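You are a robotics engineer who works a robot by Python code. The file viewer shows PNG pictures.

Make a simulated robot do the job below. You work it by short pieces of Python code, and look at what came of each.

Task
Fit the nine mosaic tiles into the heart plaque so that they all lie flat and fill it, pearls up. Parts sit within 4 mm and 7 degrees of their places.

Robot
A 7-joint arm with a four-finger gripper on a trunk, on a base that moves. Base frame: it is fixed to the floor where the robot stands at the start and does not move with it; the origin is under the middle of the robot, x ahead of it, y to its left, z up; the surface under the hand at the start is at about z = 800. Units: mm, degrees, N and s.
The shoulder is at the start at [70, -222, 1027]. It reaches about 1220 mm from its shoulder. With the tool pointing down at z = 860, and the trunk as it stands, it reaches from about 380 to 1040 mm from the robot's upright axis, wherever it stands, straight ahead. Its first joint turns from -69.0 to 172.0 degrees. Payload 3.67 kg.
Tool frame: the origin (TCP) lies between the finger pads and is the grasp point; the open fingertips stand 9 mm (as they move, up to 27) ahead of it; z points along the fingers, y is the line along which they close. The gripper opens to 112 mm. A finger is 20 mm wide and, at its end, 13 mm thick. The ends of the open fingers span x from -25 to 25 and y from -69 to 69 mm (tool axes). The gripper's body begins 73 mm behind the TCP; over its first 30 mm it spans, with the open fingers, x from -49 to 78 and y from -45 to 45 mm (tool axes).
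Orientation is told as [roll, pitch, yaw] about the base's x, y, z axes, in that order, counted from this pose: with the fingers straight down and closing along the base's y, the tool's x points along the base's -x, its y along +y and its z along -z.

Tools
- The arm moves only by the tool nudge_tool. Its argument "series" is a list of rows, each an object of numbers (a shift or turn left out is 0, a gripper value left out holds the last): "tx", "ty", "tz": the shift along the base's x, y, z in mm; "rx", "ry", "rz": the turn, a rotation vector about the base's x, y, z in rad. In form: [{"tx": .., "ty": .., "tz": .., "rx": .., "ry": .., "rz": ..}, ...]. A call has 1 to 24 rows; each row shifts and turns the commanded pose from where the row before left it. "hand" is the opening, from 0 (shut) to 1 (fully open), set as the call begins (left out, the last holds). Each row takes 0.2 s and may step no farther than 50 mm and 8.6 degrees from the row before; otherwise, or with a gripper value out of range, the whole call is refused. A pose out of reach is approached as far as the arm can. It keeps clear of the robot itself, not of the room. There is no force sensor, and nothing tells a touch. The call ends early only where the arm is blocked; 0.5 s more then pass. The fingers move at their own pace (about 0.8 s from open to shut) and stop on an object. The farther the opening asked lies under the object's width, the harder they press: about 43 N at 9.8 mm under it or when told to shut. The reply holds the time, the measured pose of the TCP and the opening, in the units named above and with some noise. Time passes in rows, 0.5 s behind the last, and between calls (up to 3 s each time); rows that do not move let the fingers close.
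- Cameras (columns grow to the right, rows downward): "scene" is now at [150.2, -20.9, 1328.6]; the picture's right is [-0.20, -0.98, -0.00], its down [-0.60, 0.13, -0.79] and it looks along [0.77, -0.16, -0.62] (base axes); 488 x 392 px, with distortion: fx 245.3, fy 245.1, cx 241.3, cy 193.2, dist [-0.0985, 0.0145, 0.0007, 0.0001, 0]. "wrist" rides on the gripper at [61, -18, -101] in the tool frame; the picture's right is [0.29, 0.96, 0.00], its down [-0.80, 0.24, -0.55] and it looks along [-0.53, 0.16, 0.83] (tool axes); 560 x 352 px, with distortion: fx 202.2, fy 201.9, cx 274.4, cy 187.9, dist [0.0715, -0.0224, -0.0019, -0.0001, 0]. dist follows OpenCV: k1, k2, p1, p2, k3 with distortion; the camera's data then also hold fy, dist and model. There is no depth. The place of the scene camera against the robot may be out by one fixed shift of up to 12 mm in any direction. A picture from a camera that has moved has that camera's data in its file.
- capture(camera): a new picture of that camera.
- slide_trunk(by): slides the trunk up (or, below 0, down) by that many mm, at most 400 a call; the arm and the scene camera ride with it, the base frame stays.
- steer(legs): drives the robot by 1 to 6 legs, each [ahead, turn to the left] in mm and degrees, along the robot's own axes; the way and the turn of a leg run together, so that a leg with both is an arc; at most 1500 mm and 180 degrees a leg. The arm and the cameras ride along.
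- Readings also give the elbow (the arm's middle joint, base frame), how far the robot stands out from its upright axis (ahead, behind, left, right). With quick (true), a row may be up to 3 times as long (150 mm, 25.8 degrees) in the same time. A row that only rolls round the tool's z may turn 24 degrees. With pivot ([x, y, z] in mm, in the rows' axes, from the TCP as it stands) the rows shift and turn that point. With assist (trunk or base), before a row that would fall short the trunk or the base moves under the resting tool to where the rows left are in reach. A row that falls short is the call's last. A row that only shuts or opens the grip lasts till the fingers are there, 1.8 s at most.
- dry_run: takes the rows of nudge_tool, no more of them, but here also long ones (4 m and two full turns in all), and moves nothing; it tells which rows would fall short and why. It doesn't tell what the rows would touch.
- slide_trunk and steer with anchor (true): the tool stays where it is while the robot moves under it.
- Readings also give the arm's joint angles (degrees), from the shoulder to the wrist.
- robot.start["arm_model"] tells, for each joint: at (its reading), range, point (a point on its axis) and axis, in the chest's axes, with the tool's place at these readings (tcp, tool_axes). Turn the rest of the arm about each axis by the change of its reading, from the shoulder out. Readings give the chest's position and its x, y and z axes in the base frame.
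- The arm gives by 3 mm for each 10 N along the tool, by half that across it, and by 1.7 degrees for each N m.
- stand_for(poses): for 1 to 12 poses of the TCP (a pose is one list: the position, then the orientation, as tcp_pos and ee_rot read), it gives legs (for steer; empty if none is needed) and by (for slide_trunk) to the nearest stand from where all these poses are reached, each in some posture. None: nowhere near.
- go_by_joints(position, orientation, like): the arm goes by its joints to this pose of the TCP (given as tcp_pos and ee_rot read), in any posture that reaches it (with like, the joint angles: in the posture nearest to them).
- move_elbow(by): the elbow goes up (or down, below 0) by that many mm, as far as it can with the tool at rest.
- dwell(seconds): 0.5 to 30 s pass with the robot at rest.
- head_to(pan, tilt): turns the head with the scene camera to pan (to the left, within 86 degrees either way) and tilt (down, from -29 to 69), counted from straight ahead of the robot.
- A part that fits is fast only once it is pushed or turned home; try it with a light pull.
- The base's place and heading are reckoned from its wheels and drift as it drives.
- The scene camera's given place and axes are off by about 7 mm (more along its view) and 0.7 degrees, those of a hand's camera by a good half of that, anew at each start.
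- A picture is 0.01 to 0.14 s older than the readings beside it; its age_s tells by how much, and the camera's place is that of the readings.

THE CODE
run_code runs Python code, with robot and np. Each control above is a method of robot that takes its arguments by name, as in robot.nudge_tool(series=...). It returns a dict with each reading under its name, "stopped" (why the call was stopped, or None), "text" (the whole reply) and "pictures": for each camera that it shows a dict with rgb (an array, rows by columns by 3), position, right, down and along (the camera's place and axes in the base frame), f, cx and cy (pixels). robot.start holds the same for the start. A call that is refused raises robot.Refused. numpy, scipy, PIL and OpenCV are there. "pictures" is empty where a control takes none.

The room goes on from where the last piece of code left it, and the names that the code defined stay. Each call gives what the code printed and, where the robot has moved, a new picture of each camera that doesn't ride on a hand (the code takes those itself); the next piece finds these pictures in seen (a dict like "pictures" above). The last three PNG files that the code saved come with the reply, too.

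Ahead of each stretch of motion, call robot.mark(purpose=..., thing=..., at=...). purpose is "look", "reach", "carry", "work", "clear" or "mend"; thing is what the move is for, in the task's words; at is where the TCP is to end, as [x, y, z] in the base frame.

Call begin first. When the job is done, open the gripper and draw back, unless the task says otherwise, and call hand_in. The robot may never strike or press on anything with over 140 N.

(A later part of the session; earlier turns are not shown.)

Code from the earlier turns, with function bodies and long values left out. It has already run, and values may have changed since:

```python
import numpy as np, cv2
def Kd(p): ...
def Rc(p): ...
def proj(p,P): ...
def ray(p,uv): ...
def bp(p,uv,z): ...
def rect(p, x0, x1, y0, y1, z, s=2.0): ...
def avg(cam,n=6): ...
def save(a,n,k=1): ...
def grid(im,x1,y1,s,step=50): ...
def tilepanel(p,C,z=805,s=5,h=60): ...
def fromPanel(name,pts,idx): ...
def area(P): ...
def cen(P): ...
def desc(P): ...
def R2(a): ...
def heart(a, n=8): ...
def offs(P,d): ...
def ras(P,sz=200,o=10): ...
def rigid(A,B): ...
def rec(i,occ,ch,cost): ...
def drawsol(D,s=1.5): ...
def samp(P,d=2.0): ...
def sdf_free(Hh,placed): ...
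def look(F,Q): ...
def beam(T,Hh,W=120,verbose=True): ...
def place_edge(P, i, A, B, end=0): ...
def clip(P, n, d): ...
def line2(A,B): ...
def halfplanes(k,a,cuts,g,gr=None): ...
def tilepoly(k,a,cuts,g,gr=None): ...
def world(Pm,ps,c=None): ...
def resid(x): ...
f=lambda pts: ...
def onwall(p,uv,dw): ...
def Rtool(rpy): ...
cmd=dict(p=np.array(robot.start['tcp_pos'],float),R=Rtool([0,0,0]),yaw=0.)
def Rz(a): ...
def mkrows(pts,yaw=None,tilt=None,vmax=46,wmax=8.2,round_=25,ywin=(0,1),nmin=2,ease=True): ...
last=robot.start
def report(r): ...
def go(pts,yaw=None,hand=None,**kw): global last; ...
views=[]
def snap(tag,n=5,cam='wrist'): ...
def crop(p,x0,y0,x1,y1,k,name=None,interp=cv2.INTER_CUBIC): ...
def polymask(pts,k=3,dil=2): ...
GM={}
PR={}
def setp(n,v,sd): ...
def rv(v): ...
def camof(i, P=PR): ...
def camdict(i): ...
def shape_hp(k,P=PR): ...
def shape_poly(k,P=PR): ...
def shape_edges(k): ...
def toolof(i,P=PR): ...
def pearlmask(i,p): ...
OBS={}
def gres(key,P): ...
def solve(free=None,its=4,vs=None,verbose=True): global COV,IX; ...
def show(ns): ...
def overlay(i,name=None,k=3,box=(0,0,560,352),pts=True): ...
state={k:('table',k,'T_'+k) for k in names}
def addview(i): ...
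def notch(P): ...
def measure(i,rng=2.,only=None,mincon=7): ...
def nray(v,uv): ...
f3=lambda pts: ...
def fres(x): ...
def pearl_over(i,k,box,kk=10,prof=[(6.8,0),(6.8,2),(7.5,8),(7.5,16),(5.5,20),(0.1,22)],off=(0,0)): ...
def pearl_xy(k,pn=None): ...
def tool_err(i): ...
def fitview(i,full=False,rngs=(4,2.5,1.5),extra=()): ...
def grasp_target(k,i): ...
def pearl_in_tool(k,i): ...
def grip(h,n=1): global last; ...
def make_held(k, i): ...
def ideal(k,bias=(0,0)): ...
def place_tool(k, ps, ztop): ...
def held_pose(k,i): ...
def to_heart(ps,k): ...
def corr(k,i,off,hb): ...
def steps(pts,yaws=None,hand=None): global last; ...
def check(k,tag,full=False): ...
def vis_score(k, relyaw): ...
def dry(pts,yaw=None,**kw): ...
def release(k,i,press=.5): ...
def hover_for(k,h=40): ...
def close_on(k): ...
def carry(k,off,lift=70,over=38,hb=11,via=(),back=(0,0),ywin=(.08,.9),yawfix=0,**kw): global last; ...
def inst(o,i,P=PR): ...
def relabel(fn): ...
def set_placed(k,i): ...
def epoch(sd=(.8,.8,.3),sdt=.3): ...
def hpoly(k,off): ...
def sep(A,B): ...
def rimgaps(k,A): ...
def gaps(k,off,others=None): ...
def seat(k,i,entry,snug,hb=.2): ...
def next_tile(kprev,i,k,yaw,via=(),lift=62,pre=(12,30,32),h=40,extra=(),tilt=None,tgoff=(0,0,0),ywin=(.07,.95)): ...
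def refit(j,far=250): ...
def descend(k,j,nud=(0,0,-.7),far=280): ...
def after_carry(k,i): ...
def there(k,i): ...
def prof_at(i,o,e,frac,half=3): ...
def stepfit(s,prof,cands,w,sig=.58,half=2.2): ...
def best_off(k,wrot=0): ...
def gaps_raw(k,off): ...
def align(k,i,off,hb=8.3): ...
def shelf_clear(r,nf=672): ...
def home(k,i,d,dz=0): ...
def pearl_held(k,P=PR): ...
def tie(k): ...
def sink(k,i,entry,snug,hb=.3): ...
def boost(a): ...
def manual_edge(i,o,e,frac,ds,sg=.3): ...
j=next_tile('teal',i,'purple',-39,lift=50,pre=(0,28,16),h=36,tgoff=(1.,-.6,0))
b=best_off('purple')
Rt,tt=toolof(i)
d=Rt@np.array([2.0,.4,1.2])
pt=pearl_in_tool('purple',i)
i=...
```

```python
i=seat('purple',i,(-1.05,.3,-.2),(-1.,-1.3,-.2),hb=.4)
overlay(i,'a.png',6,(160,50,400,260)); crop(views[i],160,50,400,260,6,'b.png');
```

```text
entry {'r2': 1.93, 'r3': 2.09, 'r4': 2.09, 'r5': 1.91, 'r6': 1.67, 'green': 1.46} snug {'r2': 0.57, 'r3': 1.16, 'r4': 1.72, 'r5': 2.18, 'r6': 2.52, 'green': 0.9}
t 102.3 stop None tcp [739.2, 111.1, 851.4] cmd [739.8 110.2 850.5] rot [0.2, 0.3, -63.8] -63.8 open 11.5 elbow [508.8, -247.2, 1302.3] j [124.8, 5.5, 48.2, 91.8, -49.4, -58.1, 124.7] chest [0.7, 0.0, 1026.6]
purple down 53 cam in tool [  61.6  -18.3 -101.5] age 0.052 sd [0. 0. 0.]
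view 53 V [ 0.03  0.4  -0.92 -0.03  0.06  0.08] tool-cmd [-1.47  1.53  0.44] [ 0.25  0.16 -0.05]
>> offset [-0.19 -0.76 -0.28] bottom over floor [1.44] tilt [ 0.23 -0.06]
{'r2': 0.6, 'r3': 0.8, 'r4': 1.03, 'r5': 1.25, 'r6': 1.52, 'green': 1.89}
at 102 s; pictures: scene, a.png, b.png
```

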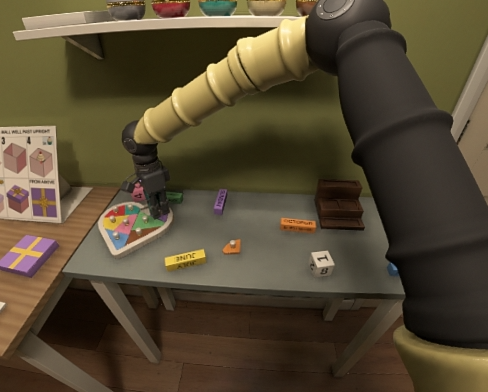

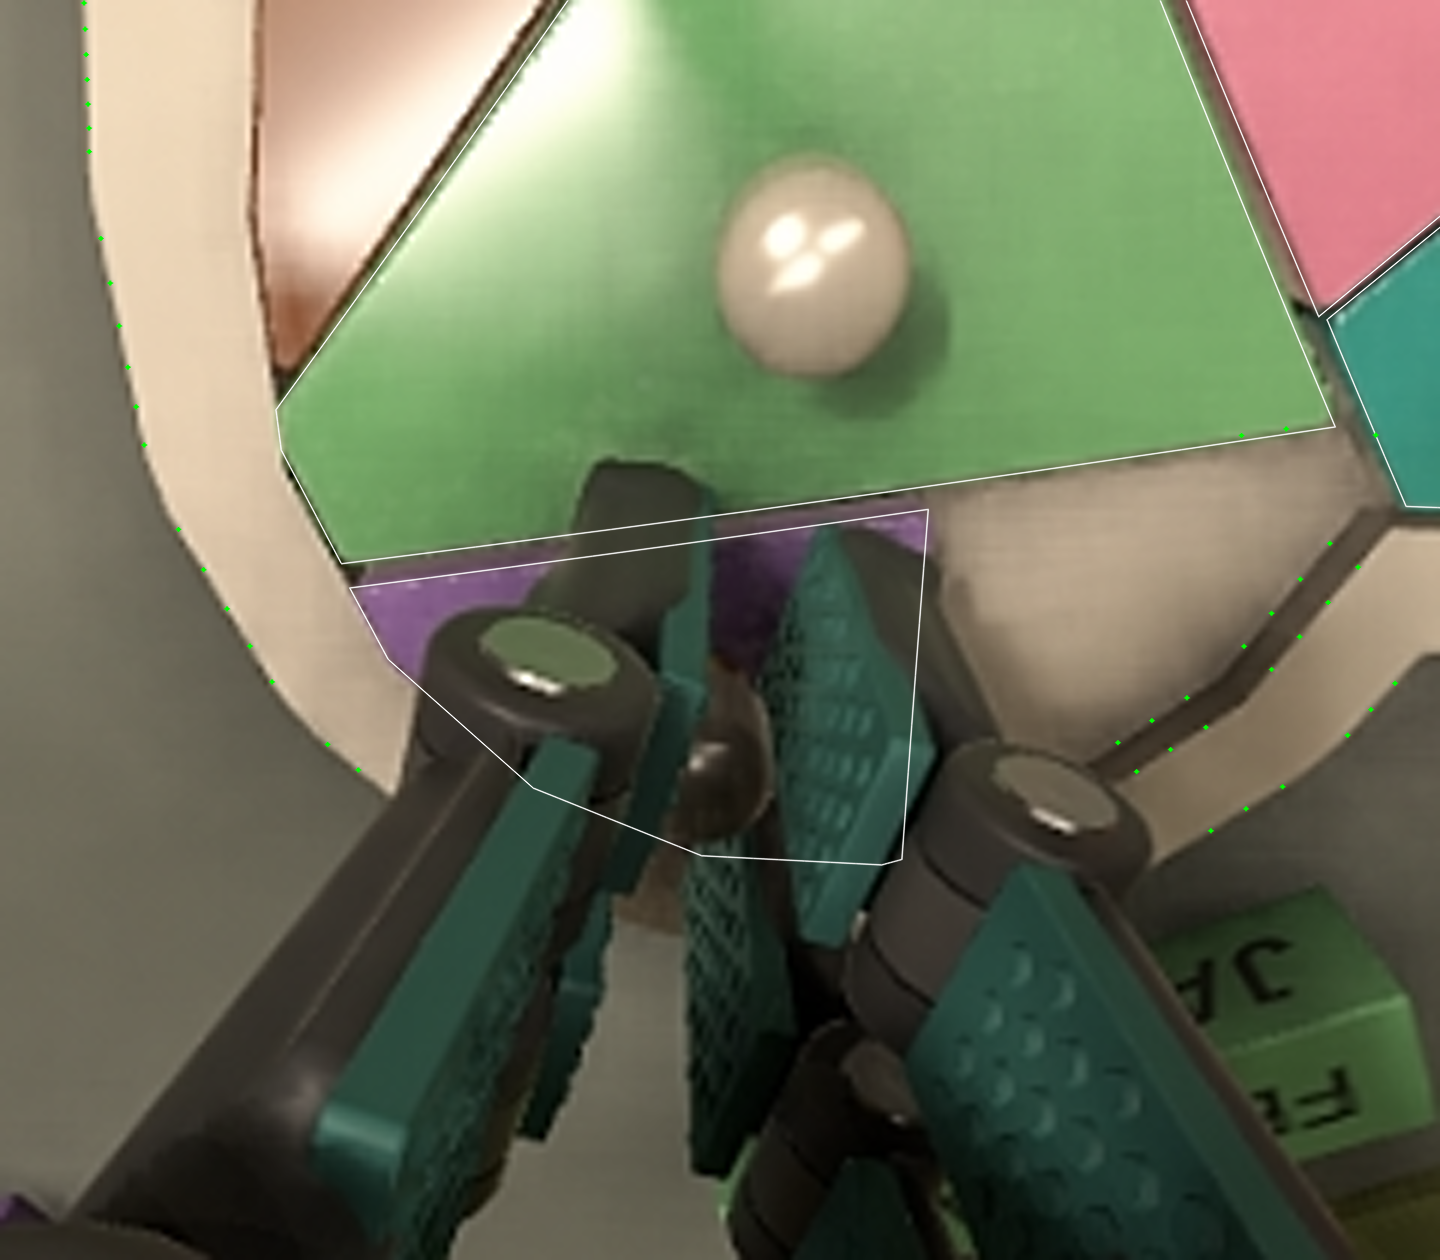

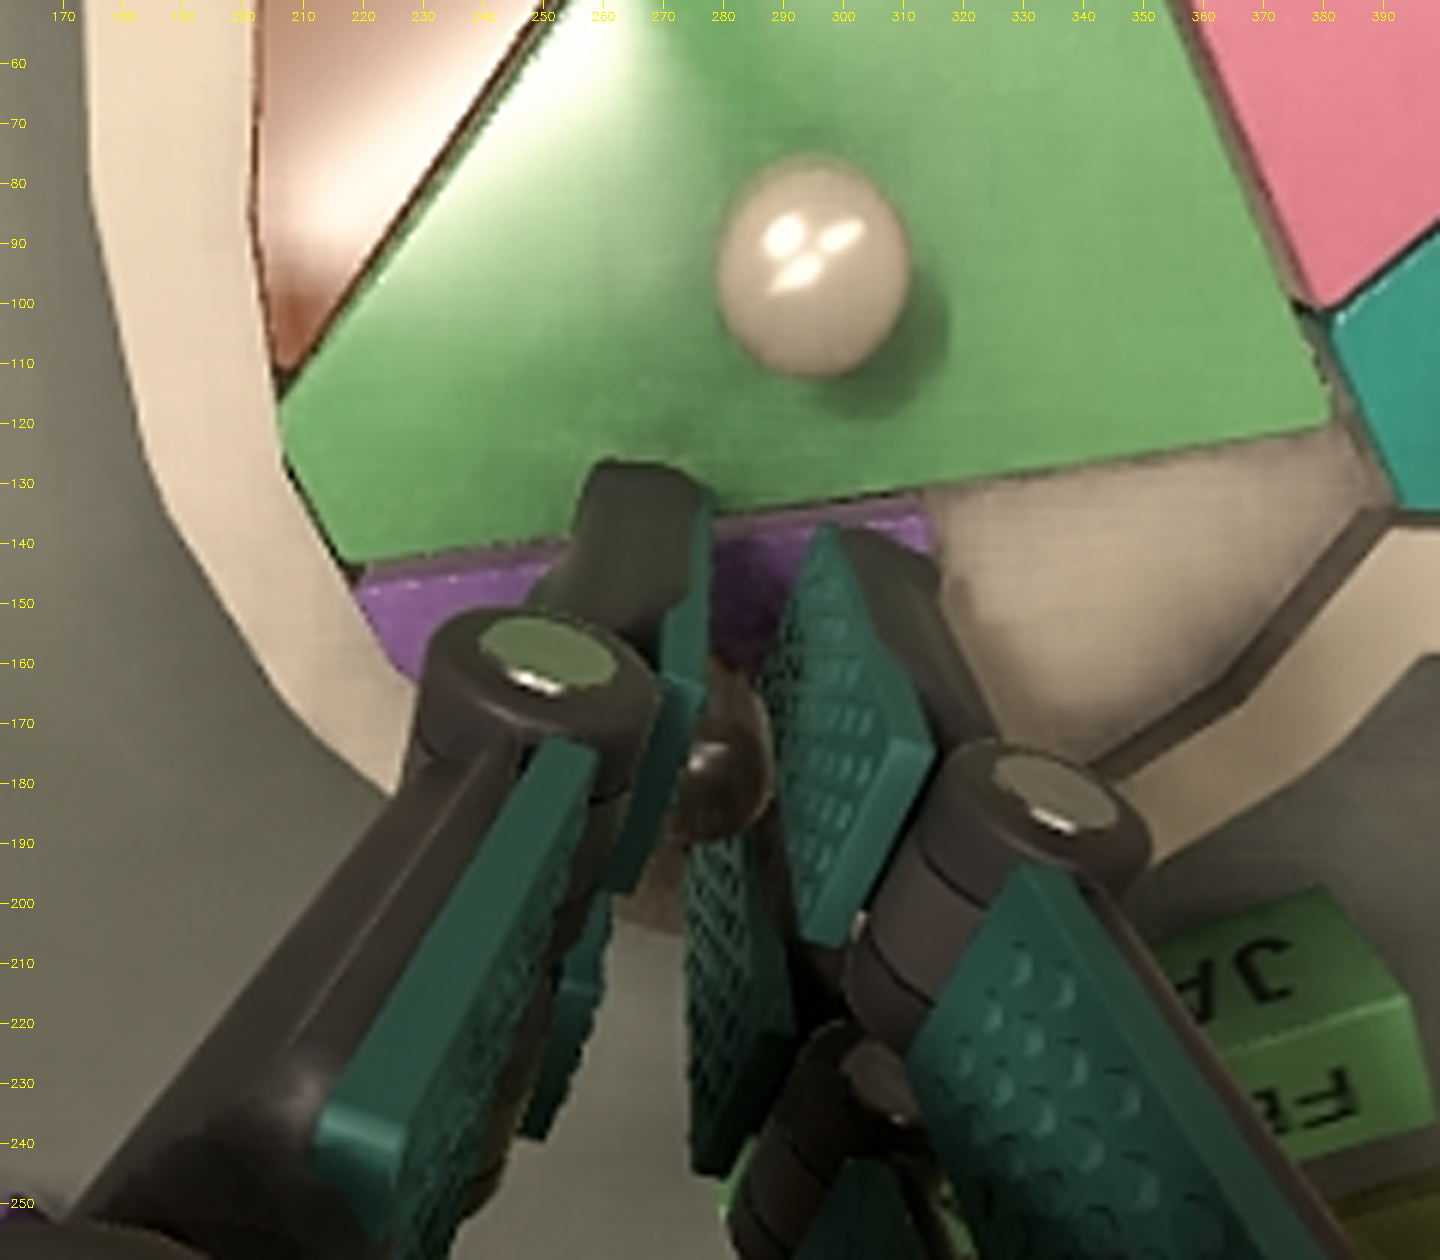

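```python
i=home('purple',i,(-.5,-.4,0),dz=-1.1)
j=next_tile('purple',i,'orange',66,lift=52,pre=(14,16,18),h=36,tgoff=(0,-.4,0),ywin=(.12,.95))
refit(j,300); overlay(j,'c.png'); pt=pearl_in_tool('orange',j)
b=best_off('orange'); print(b,gaps('orange',b))
if len(OBS[(j,state['orange'])][0])>7 and np.hypot(pt[0],pt[1])<6:
    i=descend('orange',j,(-.3,0,0),far=300); print(there('orange',i))
```

```text
t 103.1 stop None tcp [738.4, 111.6, 851.0] cmd [739.2 110.5 849.4] rot [0.2, 0.3, -63.8] -63.8 open 11.5 elbow [511.9, -245.1, 1300.8] j [124.8, 5.4, 48.1, 92.0, -49.4, -58.0, 124.8] chest [0.5, 0.2, 1026.6]
purple home 54 cam in tool [ 63.  -18.1 -98.7] age 0.023 sd [0. 0. 0.]
view 54 V [-0.16 -0.51  1.25 -0.04 -0.03  0.18] tool-cmd [-2.14  2.28  0.51] [0.27 0.13 0.05]
>> offset [-1.69 -1.36 -0.18] bottom over floor [0.41] tilt [ 0.25 -0.09]
{'r2': 0.89, 'r3': 1.7, 'r4': 2.39, 'r5': 2.87, 'r6': 3.13, 'green': 0.23}
t 103.6 stop None tcp [738.7, 111.3, 850.6] cmd [739.2 110.5 849.4] rot [-0.2, -0.1, -63.7] -63.8 open 29.8 elbow [512.5, -237.1, 1302.9] j [124.8, 5.2, 48.0, 91.7, -49.3, -58.4, 124.8] chest [0.5, 0.0, 1026.6]
19 rows t 107.9 stop None tcp [581.4, -84.2, 871.6] cmd [582.6 -84.5 872.2] rot [0.0, -0.1, 66.0] 66.0 open 29.8 elbow [439.7, -516.1, 1248.8] j [123.2, 38.0, 60.3, 124.2, -72.2, -69.8, 10.3] chest [0.3, 0.0, 1027.1]
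over orange 55 cam in tool [  59.1  -17.  -101.5] age 0.028 sd [0. 0. 0.]
n 4930 med|r| 0.24 out 0.001
n 4928 med|r| 0.24 out 0.001
view 55 V [ 0.1  -0.82  0.39 -0.04 -0.01 -0.03] tool-cmd [-1.    1.46  0.18] [ 0.02 -0.12 -0.12]
[ 0.36  0.2  64.47]
n 4928 med|r| 0.24 out 0.001
[-0.27796626 -0.47819693 -0.17314463] {'r5': 2.82, 'r6': 1.51, 'r7': 1.52, 'r8': 1.44, 'green': 1.4, 'purple': 1.43, 'teal': 2.58}
move [ -0.5  -0.2 -36.2]
t 108.9 stop None tcp [581.9, -85.0, 835.2] cmd [582.1 -84.7 836.1] rot [0.0, 0.0, 65.9] 66.0 open 29.8 elbow [448.7, -513.3, 1232.1] j [120.8, 37.4, 58.5, 124.6, -75.6, -67.6, 11.7] chest [0.6, -0.2, 1026.8]
at orange 56 cam in tool [  60.2  -17.2 -101. ] age 0.032 sd [0. 0. 0.]
n 4933 med|r| 0.24 out 0.001
n 4933 med|r| 0.24 out 0.001
view 56 V [-0.03 -0.14 -0.05 -0.01  0.    0.  ] tool-cmd [-0.45  0.74 -0.84] [ 0.07 -0.05 -0.18]
[-0.53  0.5  27.27]
edges 5 colour [69. 30.  7.] [-0.53  0.5  27.27]
False
at 109 s; pictures: scene, c.png, a.png
```

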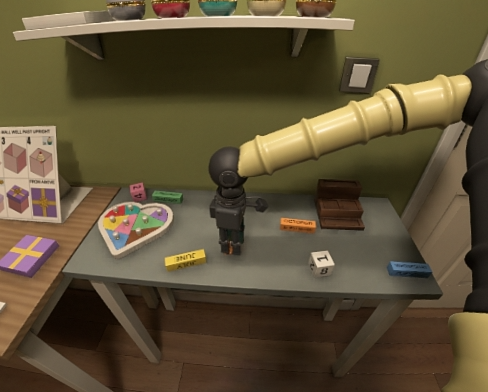

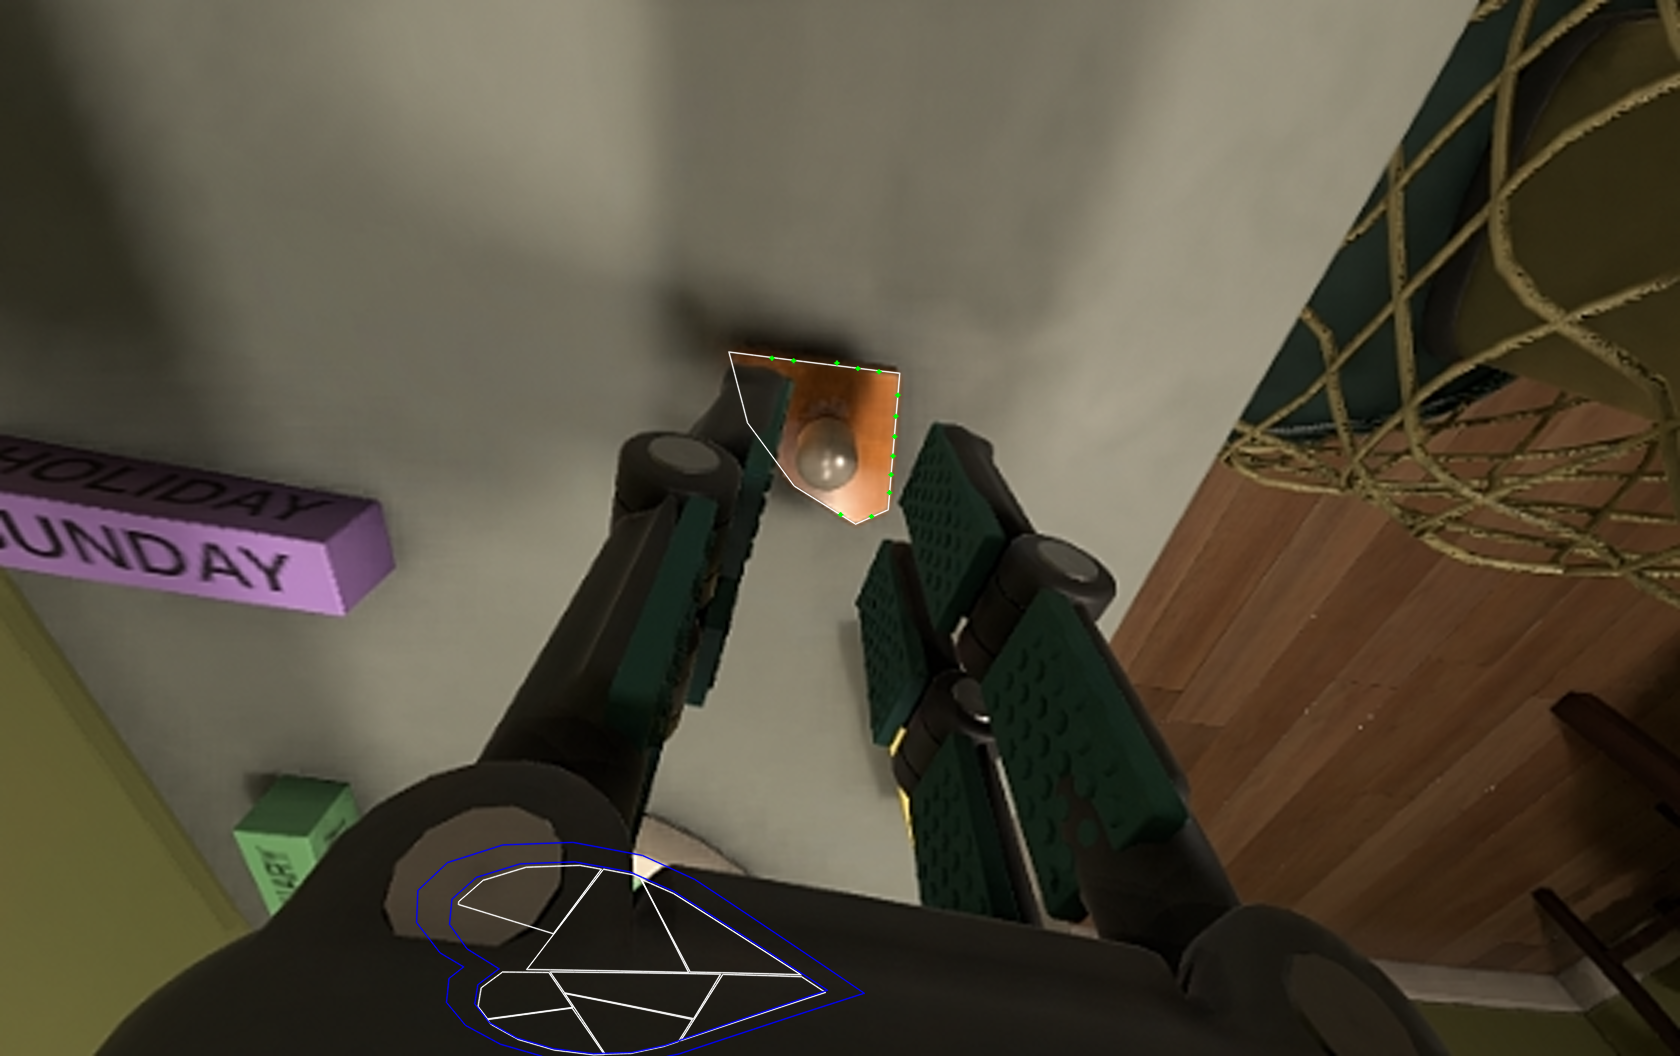

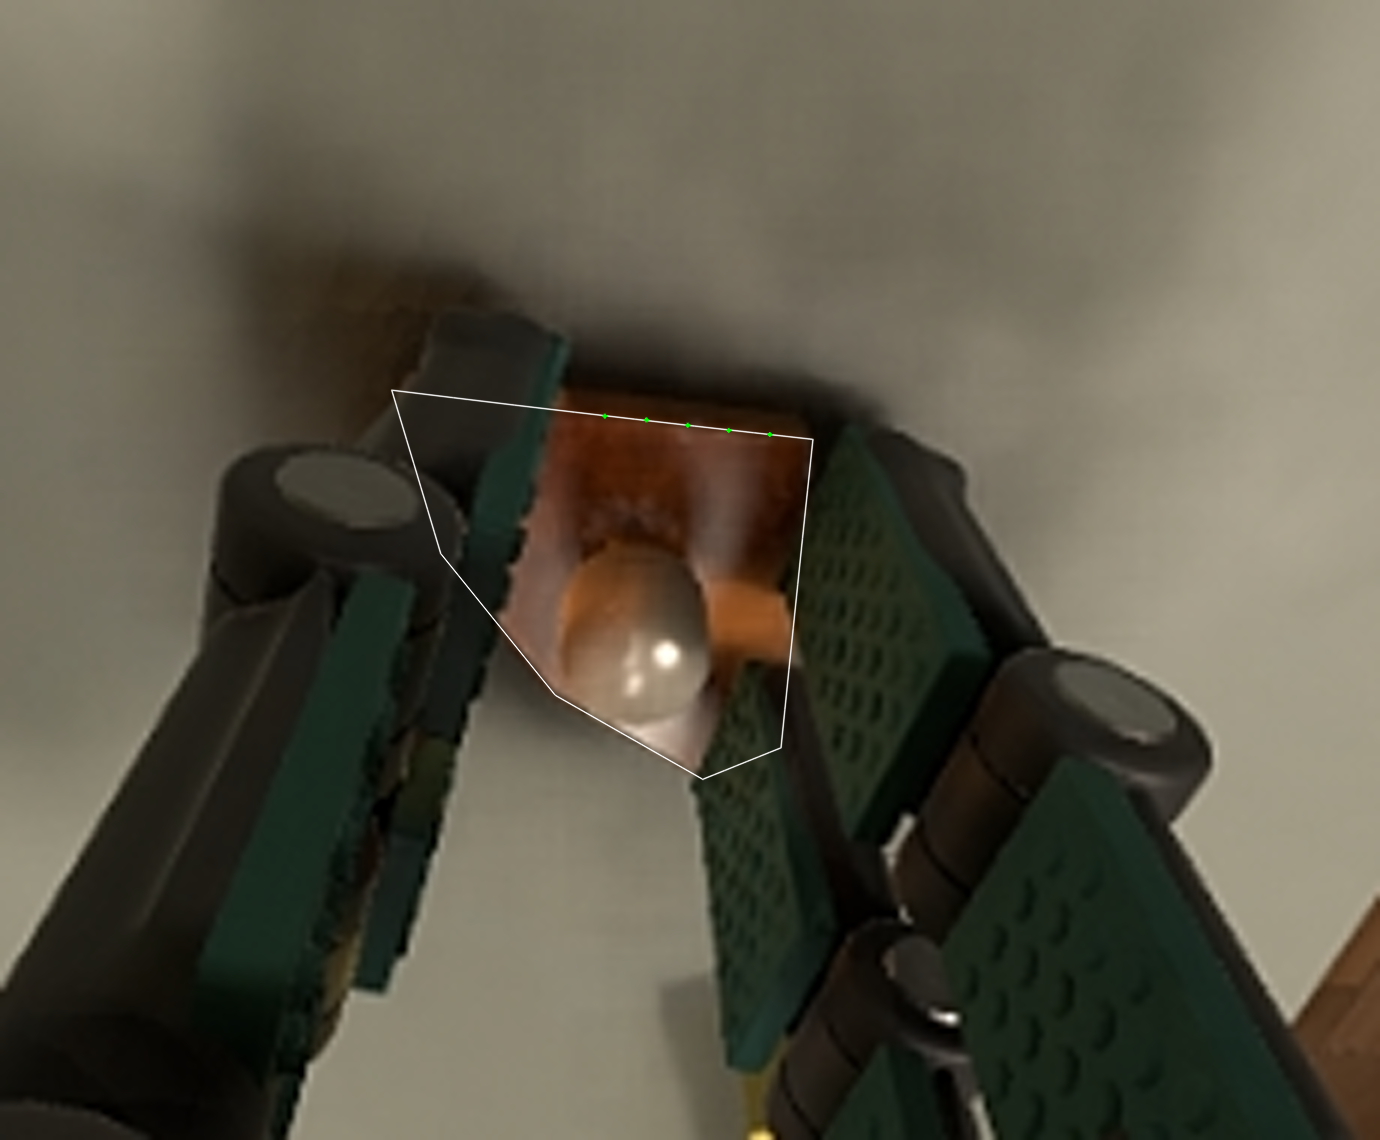

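```python
EP=np.array([-1.5,1.6,-.2])
i=close_on('orange'); views[i]['far']=300; measure(i,1.5); tie('orange'); solve(its=2); print(PR['pp'],pearl_held('orange')); save(boost(overlay(i,None,8,(210,105,340,215))),'c.png')
if 9<last['opening']<13:
    i=carry('orange',(-.4,-.5),lift=66,over=33)
    after_carry('orange',i)
```

```text
t 110.3 stop None tcp [580.2, -83.1, 835.8] cmd [582.1 -84.7 836.1] rot [0.1, 0.0, 65.9] 66.0 open 11.6 elbow [448.5, -513.8, 1235.3] j [120.9, 37.4, 58.5, 124.6, -75.5, -67.5, 11.7] chest [0.5, -0.1, 1026.7]
orange closed 57 cam in tool [  60.1  -19.  -100.7] age 0.038 sd [0. 0. 0.]
moved by [-0.11  0.54 -0.7 ] held [  2.04  -2.22 -27.38  -0.05  -0.02 -97.2 ] pearl [0.39 0.65] n 3
n 4936 med|r| 0.24 out 0.001
[0.53764158 0.57594759] [0.50947147 0.59148176]
to [769.  145.1 860. ] 36.1
13 rows t 113.3 stop None tcp [768.8, 145.3, 858.2] cmd [769.  145.1 860. ] rot [0.0, 0.2, 36.3] 36.2 open 11.6 elbow [553.7, -262.4, 1220.8] j [114.2, 7.6, 62.3, 84.2, -62.0, -70.7, 29.6] chest [-0.9, 0.1, 1026.7]
orange over place 58 cam in tool [  61.5  -16.7 -102.5] age 0.035 sd [0. 0. 0.]
n 5002 med|r| 0.24 out 0.001
n 5002 med|r| 0.24 out 0.001
view 58 V [-0.22 -0.18 -1.    0.09 -0.1   0.02] tool-cmd [-1.26  0.83 -1.07] [-0.01  0.01  0.01]
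>> offset [ 0.46 -0.94 -0.32] bottom over floor [10.1] tilt [-0.02 -0.03]
{'green': array([-1.05, -1.09, -0.67]), 'pink': array([-0.93,  0.14,  0.24]), 'purple': array([-1.69, -1.36, -0.18]), 'red': array([-0.93,  0.52,  0.25]), 'blue': array([-0.9 ,  0.37, -0.37]), 'brown': array([-0.6 , -0.61,  0.06]), 'yellow': array([-0.46,  0.24, -0.3 ]), 'teal': array([-1.56,  0.47, -0.06])}
a [117.66] +- [0.1]
g [0.5] +- [0.02]
hp [619.17 222.03 -61.06] +- [0.65 0.65 0.16]
zr [820.81] +- [0.29]
wi [0.51] +- [0.05]
H_orange [  2.14  -2.26 -27.39  -0.03  -0.02 -97.63] +- [0.2  0.23 0.25 0.4  0.4  0.63]
{'r5': 2.25, 'r6': 1.19, 'r7': 1.48, 'r8': 1.69, 'green': 1.96, 'purple': 0.72, 'teal': 3.41}
at 113 s; pictures: scene, c.png, a.png, b.png
```

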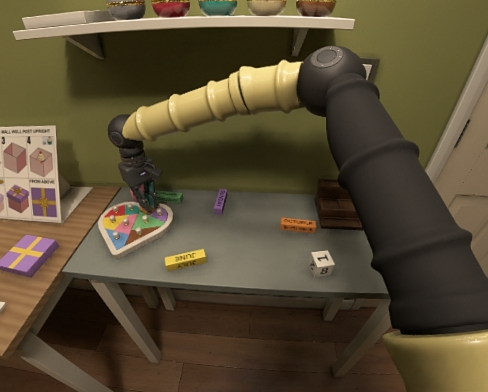

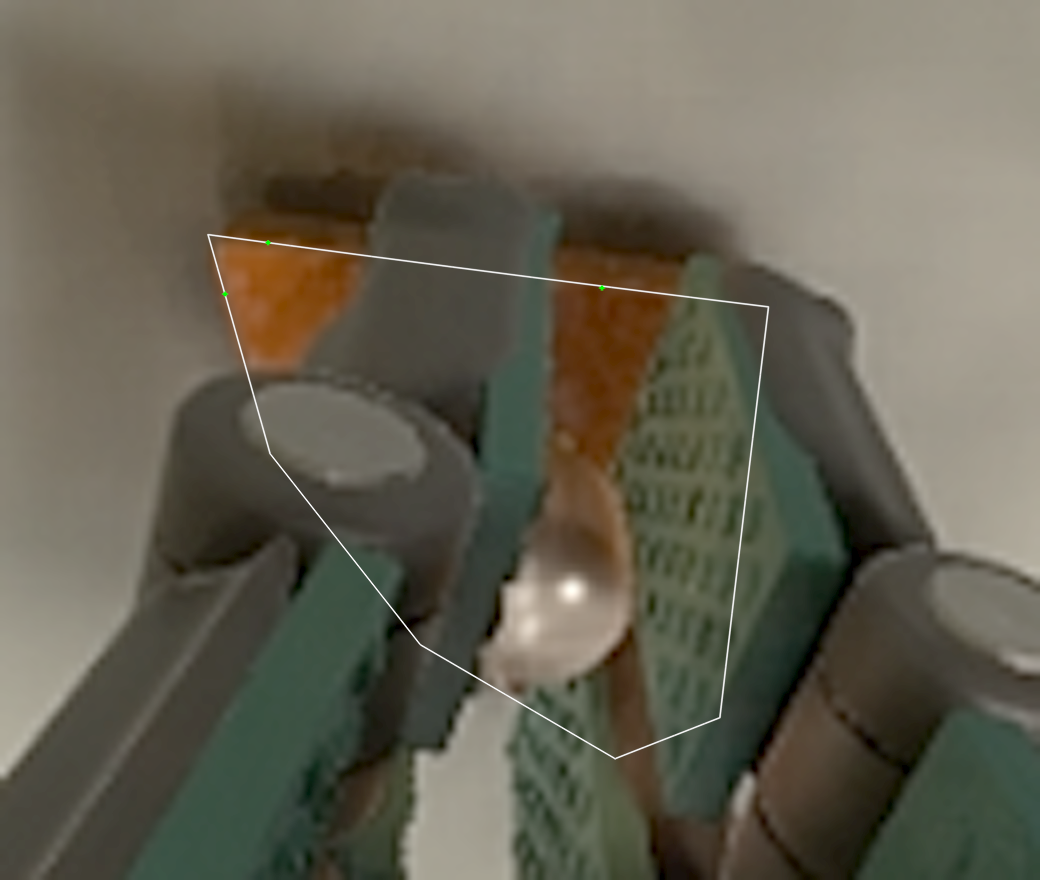

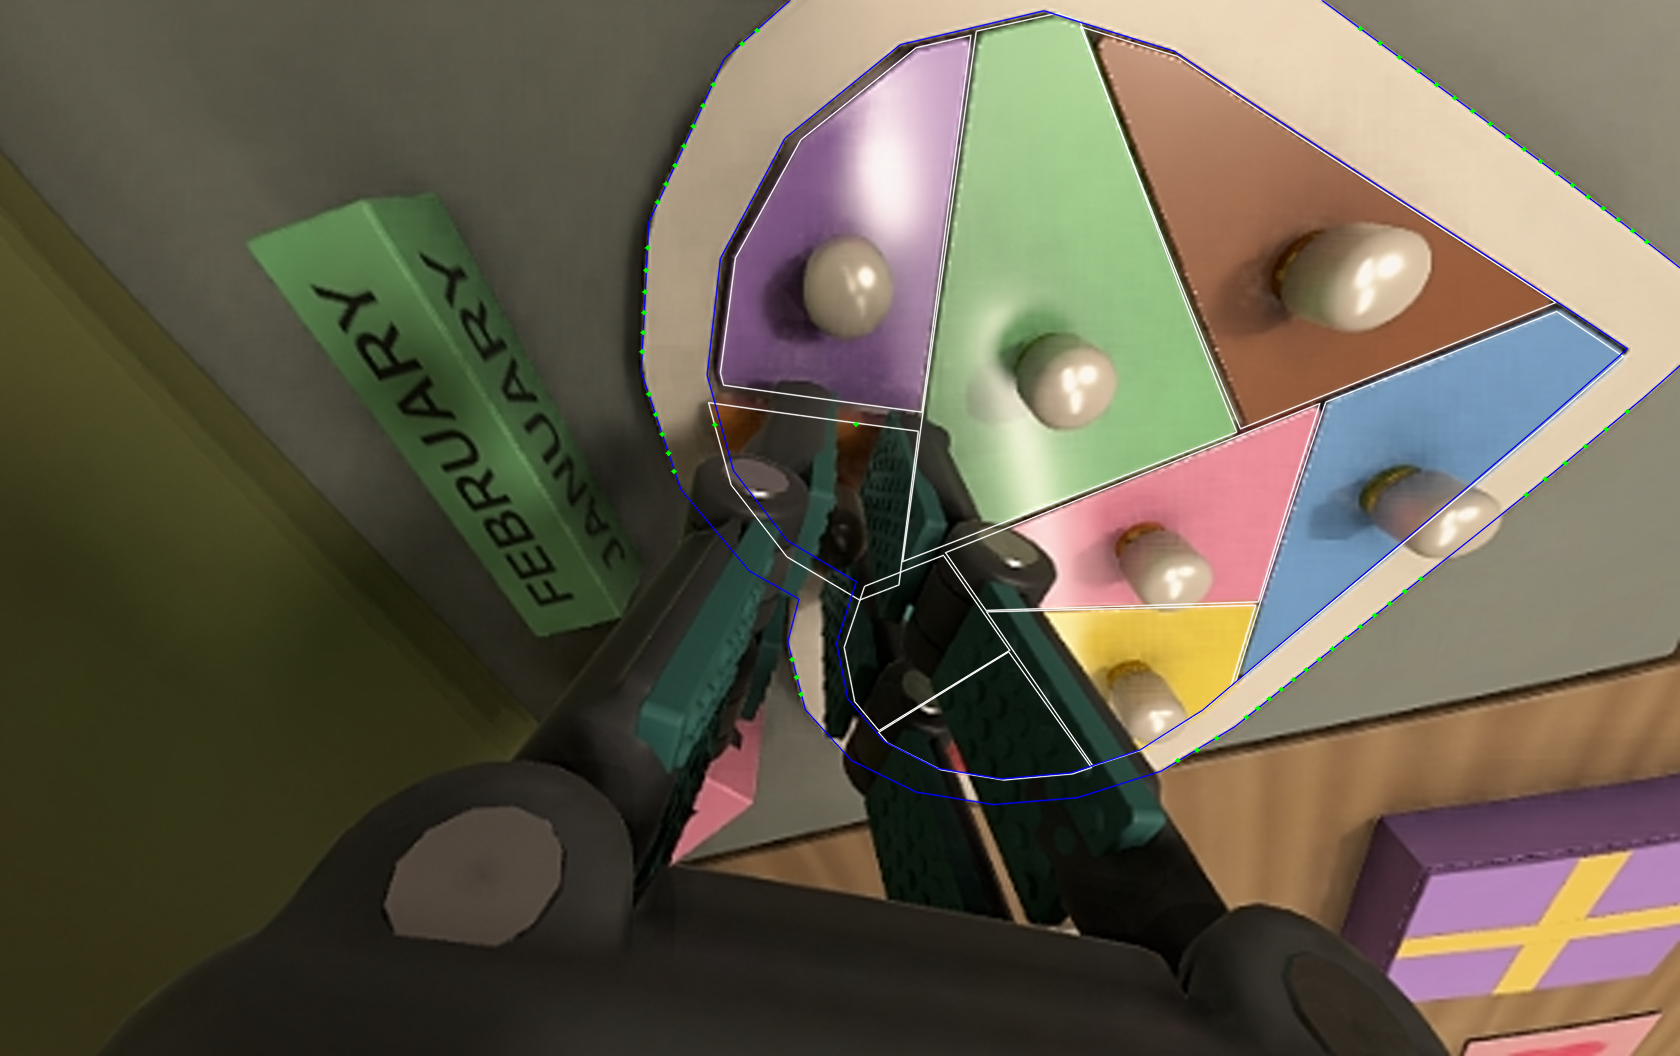

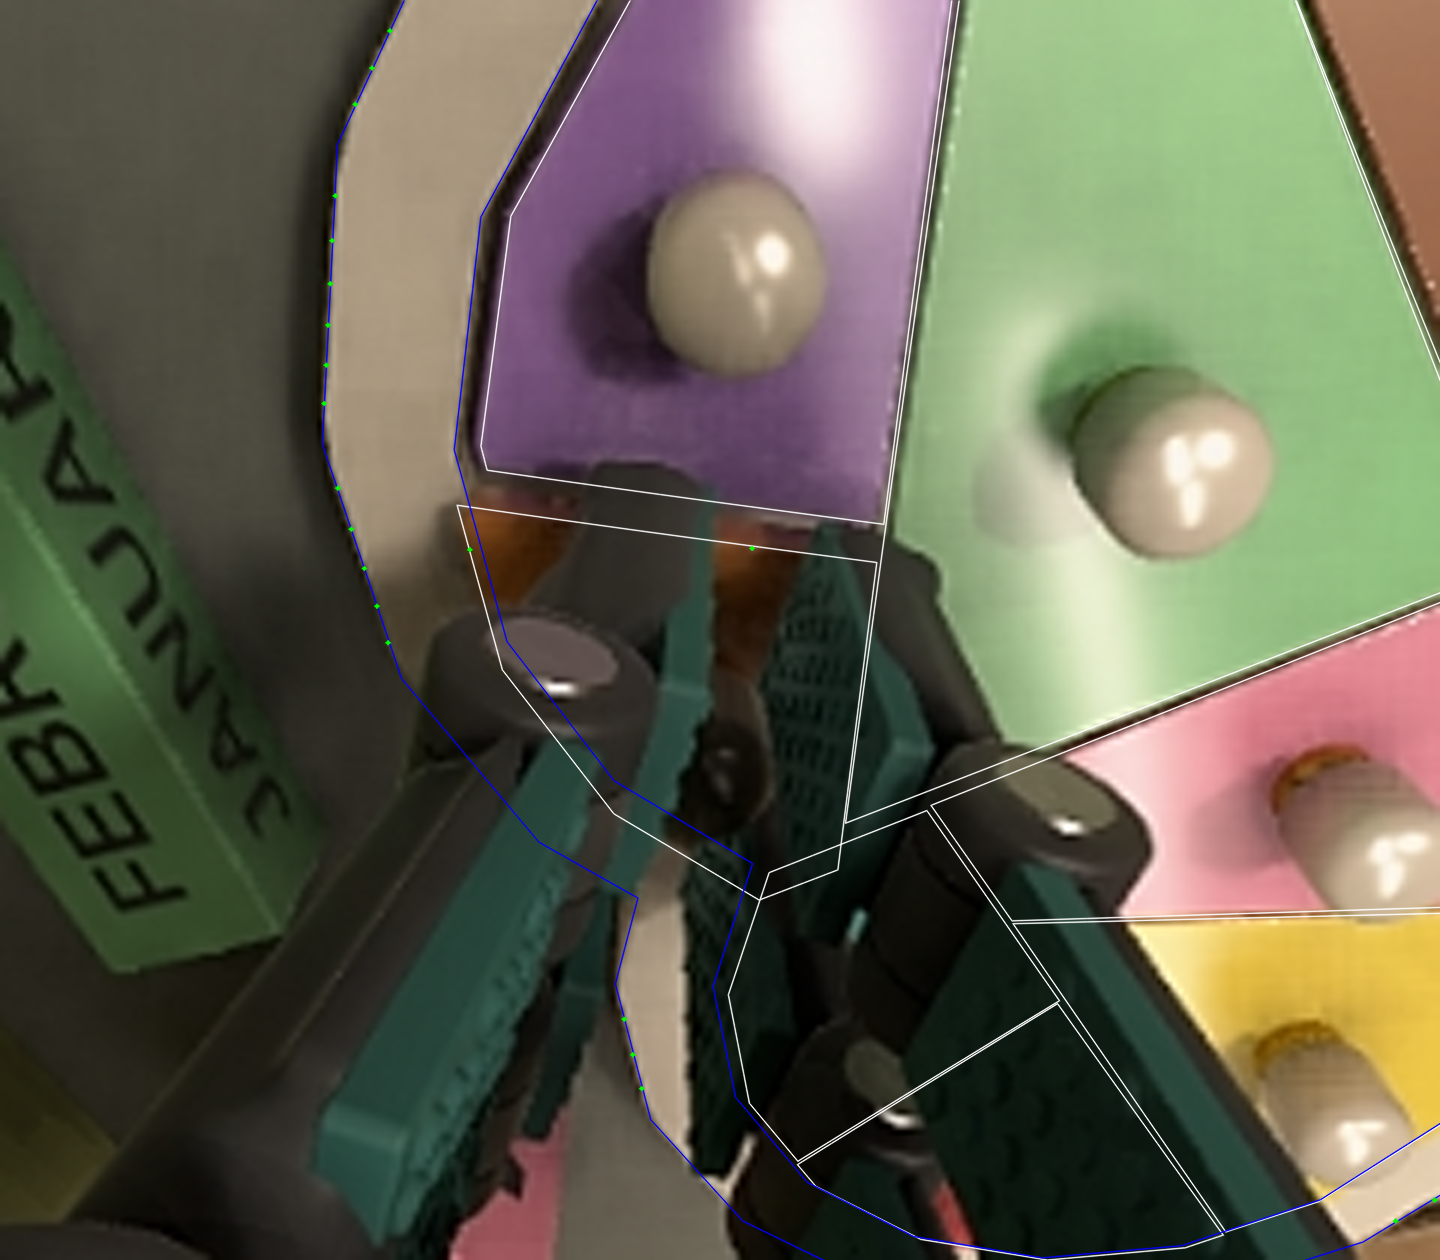

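```python
i=align('orange',i,(-.55,-.55,-.15),hb=8.6)
g=gaps('orange',to_heart(held_pose('orange',i)[0],'orange'))
if min(g.values())>.3: i=sink('orange',i,(-.28,-.45,-.15),(-.2,-.35,-.15))
```

```text
t 114.1 stop None tcp [767.6, 146.7, 857.8] cmd [768.8 146.2 858.5] rot [-0.1, 0.2, 36.3] 36.4 open 11.6 elbow [551.8, -259.1, 1222.0] j [114.2, 7.5, 62.3, 84.3, -62.0, -70.6, 29.7] chest [-0.9, 0.2, 1026.7]
orange aligned 59 cam in tool [  60.3  -16.3 -100.4] age 0.038 sd [0. 0. 0.]
view 59 V [-0.41 -2.14  0.62  0.09 -0.    0.04] tool-cmd [-1.84  0.43 -0.42] [ 0.01 -0.01 -0.17]
>> offset [-0.48 -1.25 -0.34] bottom over floor [9.26] tilt [-0.   -0.05]
{'r5': 3.24, 'r6': 2.15, 'r7': 2.26, 'r8': 2.18, 'green': 0.98, 'purple': 0.68, 'teal': 2.88}
entry {'r5': 2.82, 'r6': 1.51, 'r7': 1.51, 'r8': 1.44, 'green': 1.4, 'purple': 1.44, 'teal': 2.56} snug {'r5': 2.73, 'r6': 1.39, 'r7': 1.39, 'r8': 1.32, 'green': 1.51, 'purple': 1.51, 'teal': 2.56}
t 115.2 stop None tcp [769.4, 147.6, 850.0] cmd [769.7 146.4 849.5] rot [0.0, 0.2, 36.3] 36.6 open 11.6 elbow [553.2, -254.6, 1221.8] j [113.8, 7.3, 61.8, 84.2, -62.2, -70.0, 29.6] chest [-1.0, 0.2, 1026.7]
orange down 60 cam in tool [  62.4  -17.2 -100.8] age 0.027 sd [0. 0. 0.]
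view 60 V [-0.01 -0.67  0.28  0.09 -0.06 -0.  ] tool-cmd [-1.56  0.57  0.82] [ 0.01 -0.04 -0.32]
>> offset [-0.17 -0.03 -0.3 ] bottom over floor [1.53] tilt [ 0.   -0.07]
{'r5': 2.68, 'r6': 1.2, 'r7': 1.08, 'r8': 0.93, 'green': 1.72, 'purple': 1.78, 'teal': 2.36}
at 115 s; pictures: scene, a.png, b.png
```

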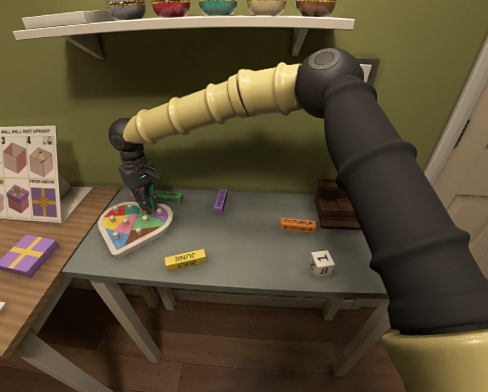

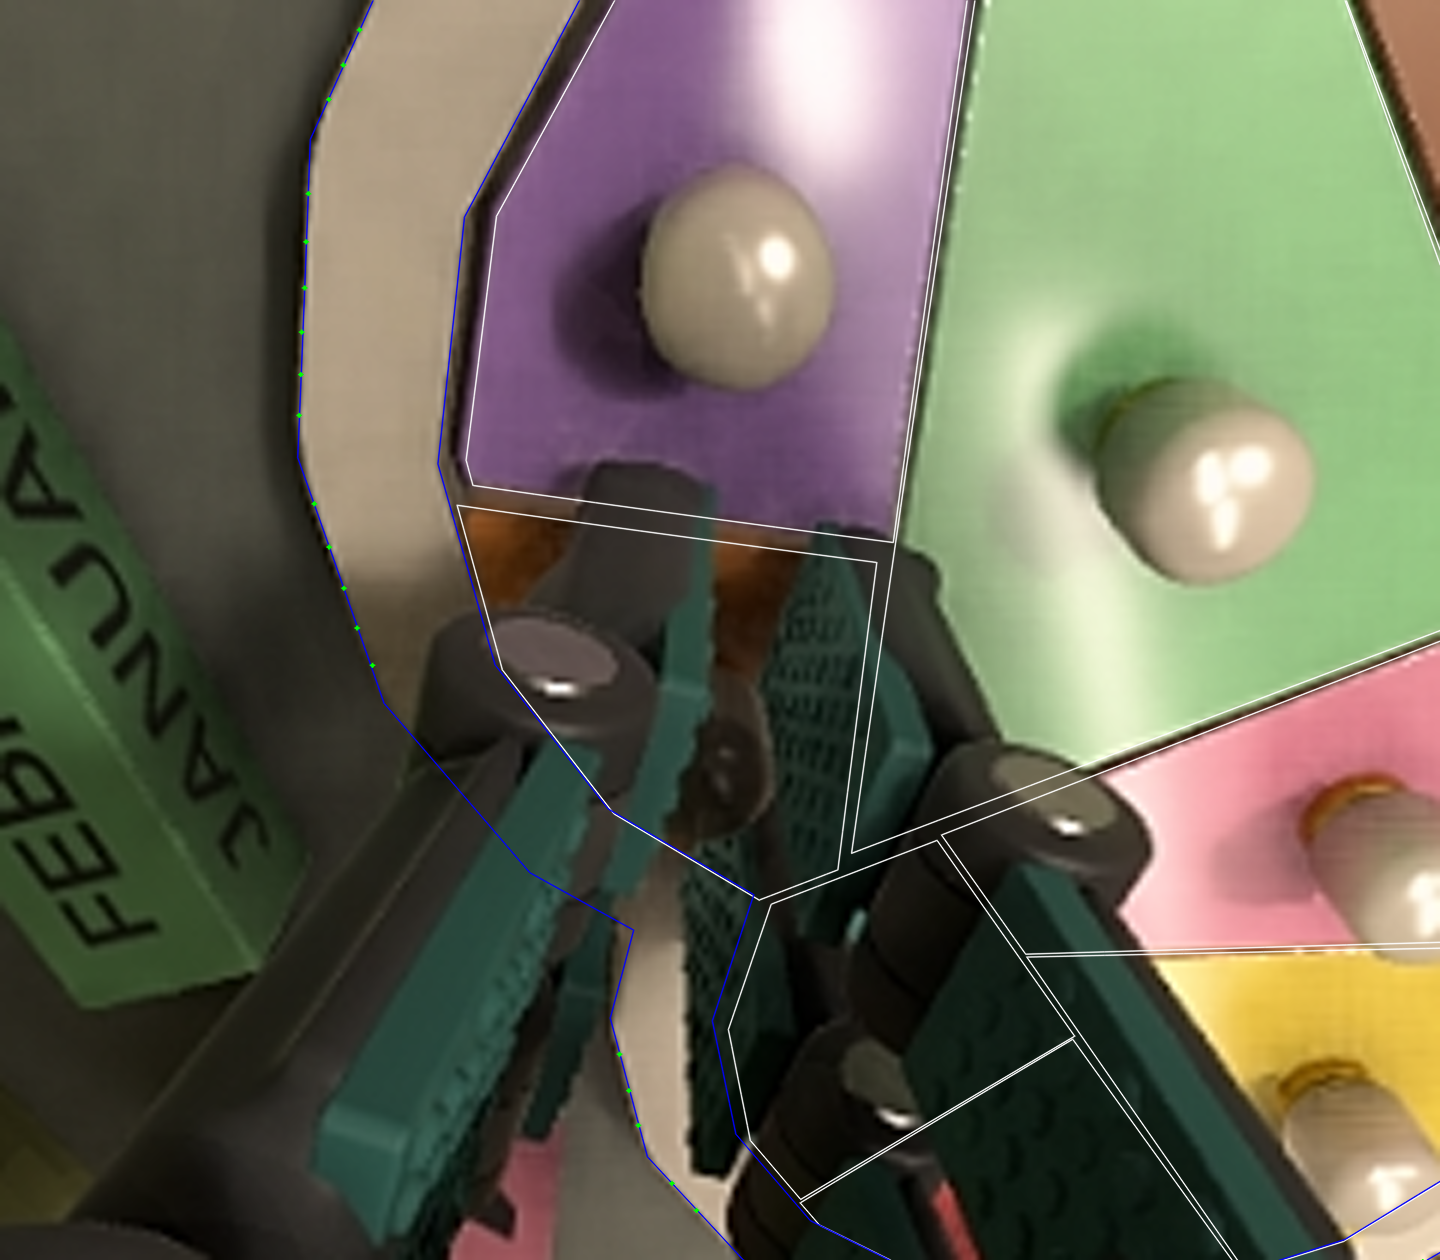

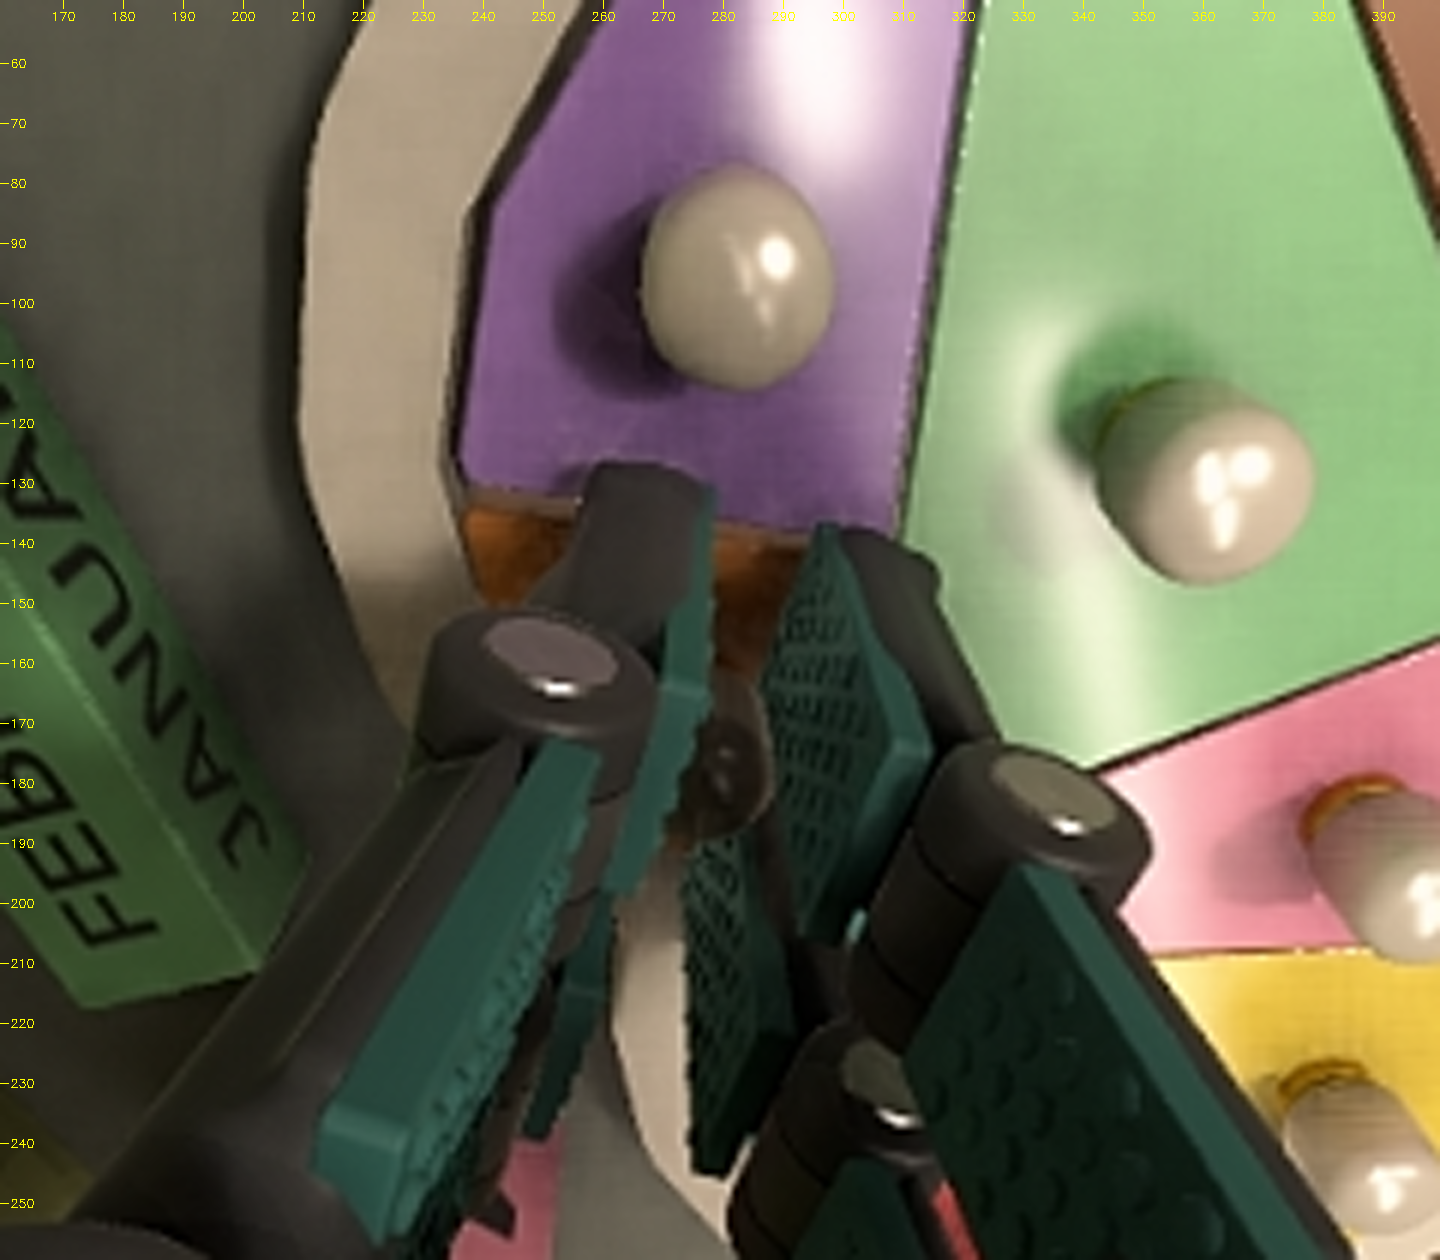

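```python
i=home('orange',i,(0,-.15,0),dz=-1.2)
release('orange',i); epoch(sdt=.5)
robot.mark(purpose='clear',thing='heart plaque',at=[630,40,950])
go([cmd['p']+[0,0,30],cmd['p']+[-3,-3,52]],vmax=25,ease=False)
snap('out 1'); j1=len(views)-1; addview(j1); fitview(j1)
go([(715,105,925),(630,40,950)],yaw=-5,vmax=36,hand=.5)
snap('out 2'); j2=len(views)-1; addview(j2); views[j2]['gm']=cv2.dilate(GM[41],np.ones((41,41),np.uint8)); fitview(j2)
save(views[j1]['rgb'],'a.png',3); save(views[j2]['rgb'],'b.png',3)
zt_=PR['zf'][0]+PR['th'][0]
save(np.hstack([rect(camdict(q),595,835,70,310,zt_,3.7) for q in (j1,j2)]),'c.png')
```

```text
t 115.8 stop None tcp [769.2, 147.5, 849.9] cmd [769.6 146.3 848.3] rot [0.0, -0.2, 36.2] 36.6 open 11.6 elbow [553.0, -254.4, 1223.1] j [113.9, 7.4, 61.8, 84.4, -62.3, -69.7, 29.8] chest [-1.1, 0.1, 1026.7]
orange home 61 cam in tool [  62.1  -16.5 -101.1] age 0.03 sd [0. 0. 0.]
view 61 V [ 0.35 -1.24  0.12  0.07 -0.    0.08] tool-cmd [-1.62  0.56  1.93] [ 0.16 -0.24 -0.42]
>> offset [-0.2  -0.12 -0.39] bottom over floor [1.45] tilt [ 0.15 -0.28]
{'r5': 2.76, 'r6': 1.3, 'r7': 1.16, 'r8': 0.99, 'green': 1.69, 'purple': 1.66, 'teal': 2.37}
t 116.6 stop None tcp [769.0, 147.5, 849.4] cmd [769.6 146.3 848.3] rot [0.1, 0.0, 36.7] 36.6 open 30.3 elbow [553.1, -257.4, 1219.7] j [113.8, 7.4, 61.8, 84.3, -62.3, -69.8, 29.3] chest [-1.1, 0.3, 1026.7]
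3 rows t 117.8 stop None tcp [766.0, 143.9, 899.0] cmd [766.6 143.3 900.3] rot [0.1, -0.1, 36.7] 36.6 open 30.3 elbow [540.6, -264.5, 1241.6] j [116.3, 8.4, 64.0, 84.2, -60.6, -73.1, 28.7] chest [0.3, -1.6, 1027.1]
out 1 62 cam in tool [  61.6  -16.4 -103.4] age 0.039 sd [0. 0. 0.]
view 62 V [ 0.86 -1.02 -1.6   0.01 -0.06  0.05] tool-cmd [-0.93  0.59 -0.32] [ 0.19 -0.16  0.1 ]
7 rows t 119.7 stop None tcp [630.2, 39.5, 949.3] cmd [630.  40. 950.] rot [0.2, 0.1, -5.0] -5.0 open 56.2 elbow [454.2, -373.2, 1345.0] j [132.0, 20.3, 57.8, 110.0, -55.3, -66.1, 75.6] chest [0.4, -0.3, 1025.7]
out 2 63 cam in tool [  61.8  -16.7 -102.2] age 0.047 sd [0. 0. 0.]
view 63 V [ 0.19  0.07 -0.   -0.02  0.01 -0.04] tool-cmd [-0.11  0.83  0.57] [ 0.06 -0.05  0.12]
at 120 s; pictures: scene, a.png, b.png, c.png
```

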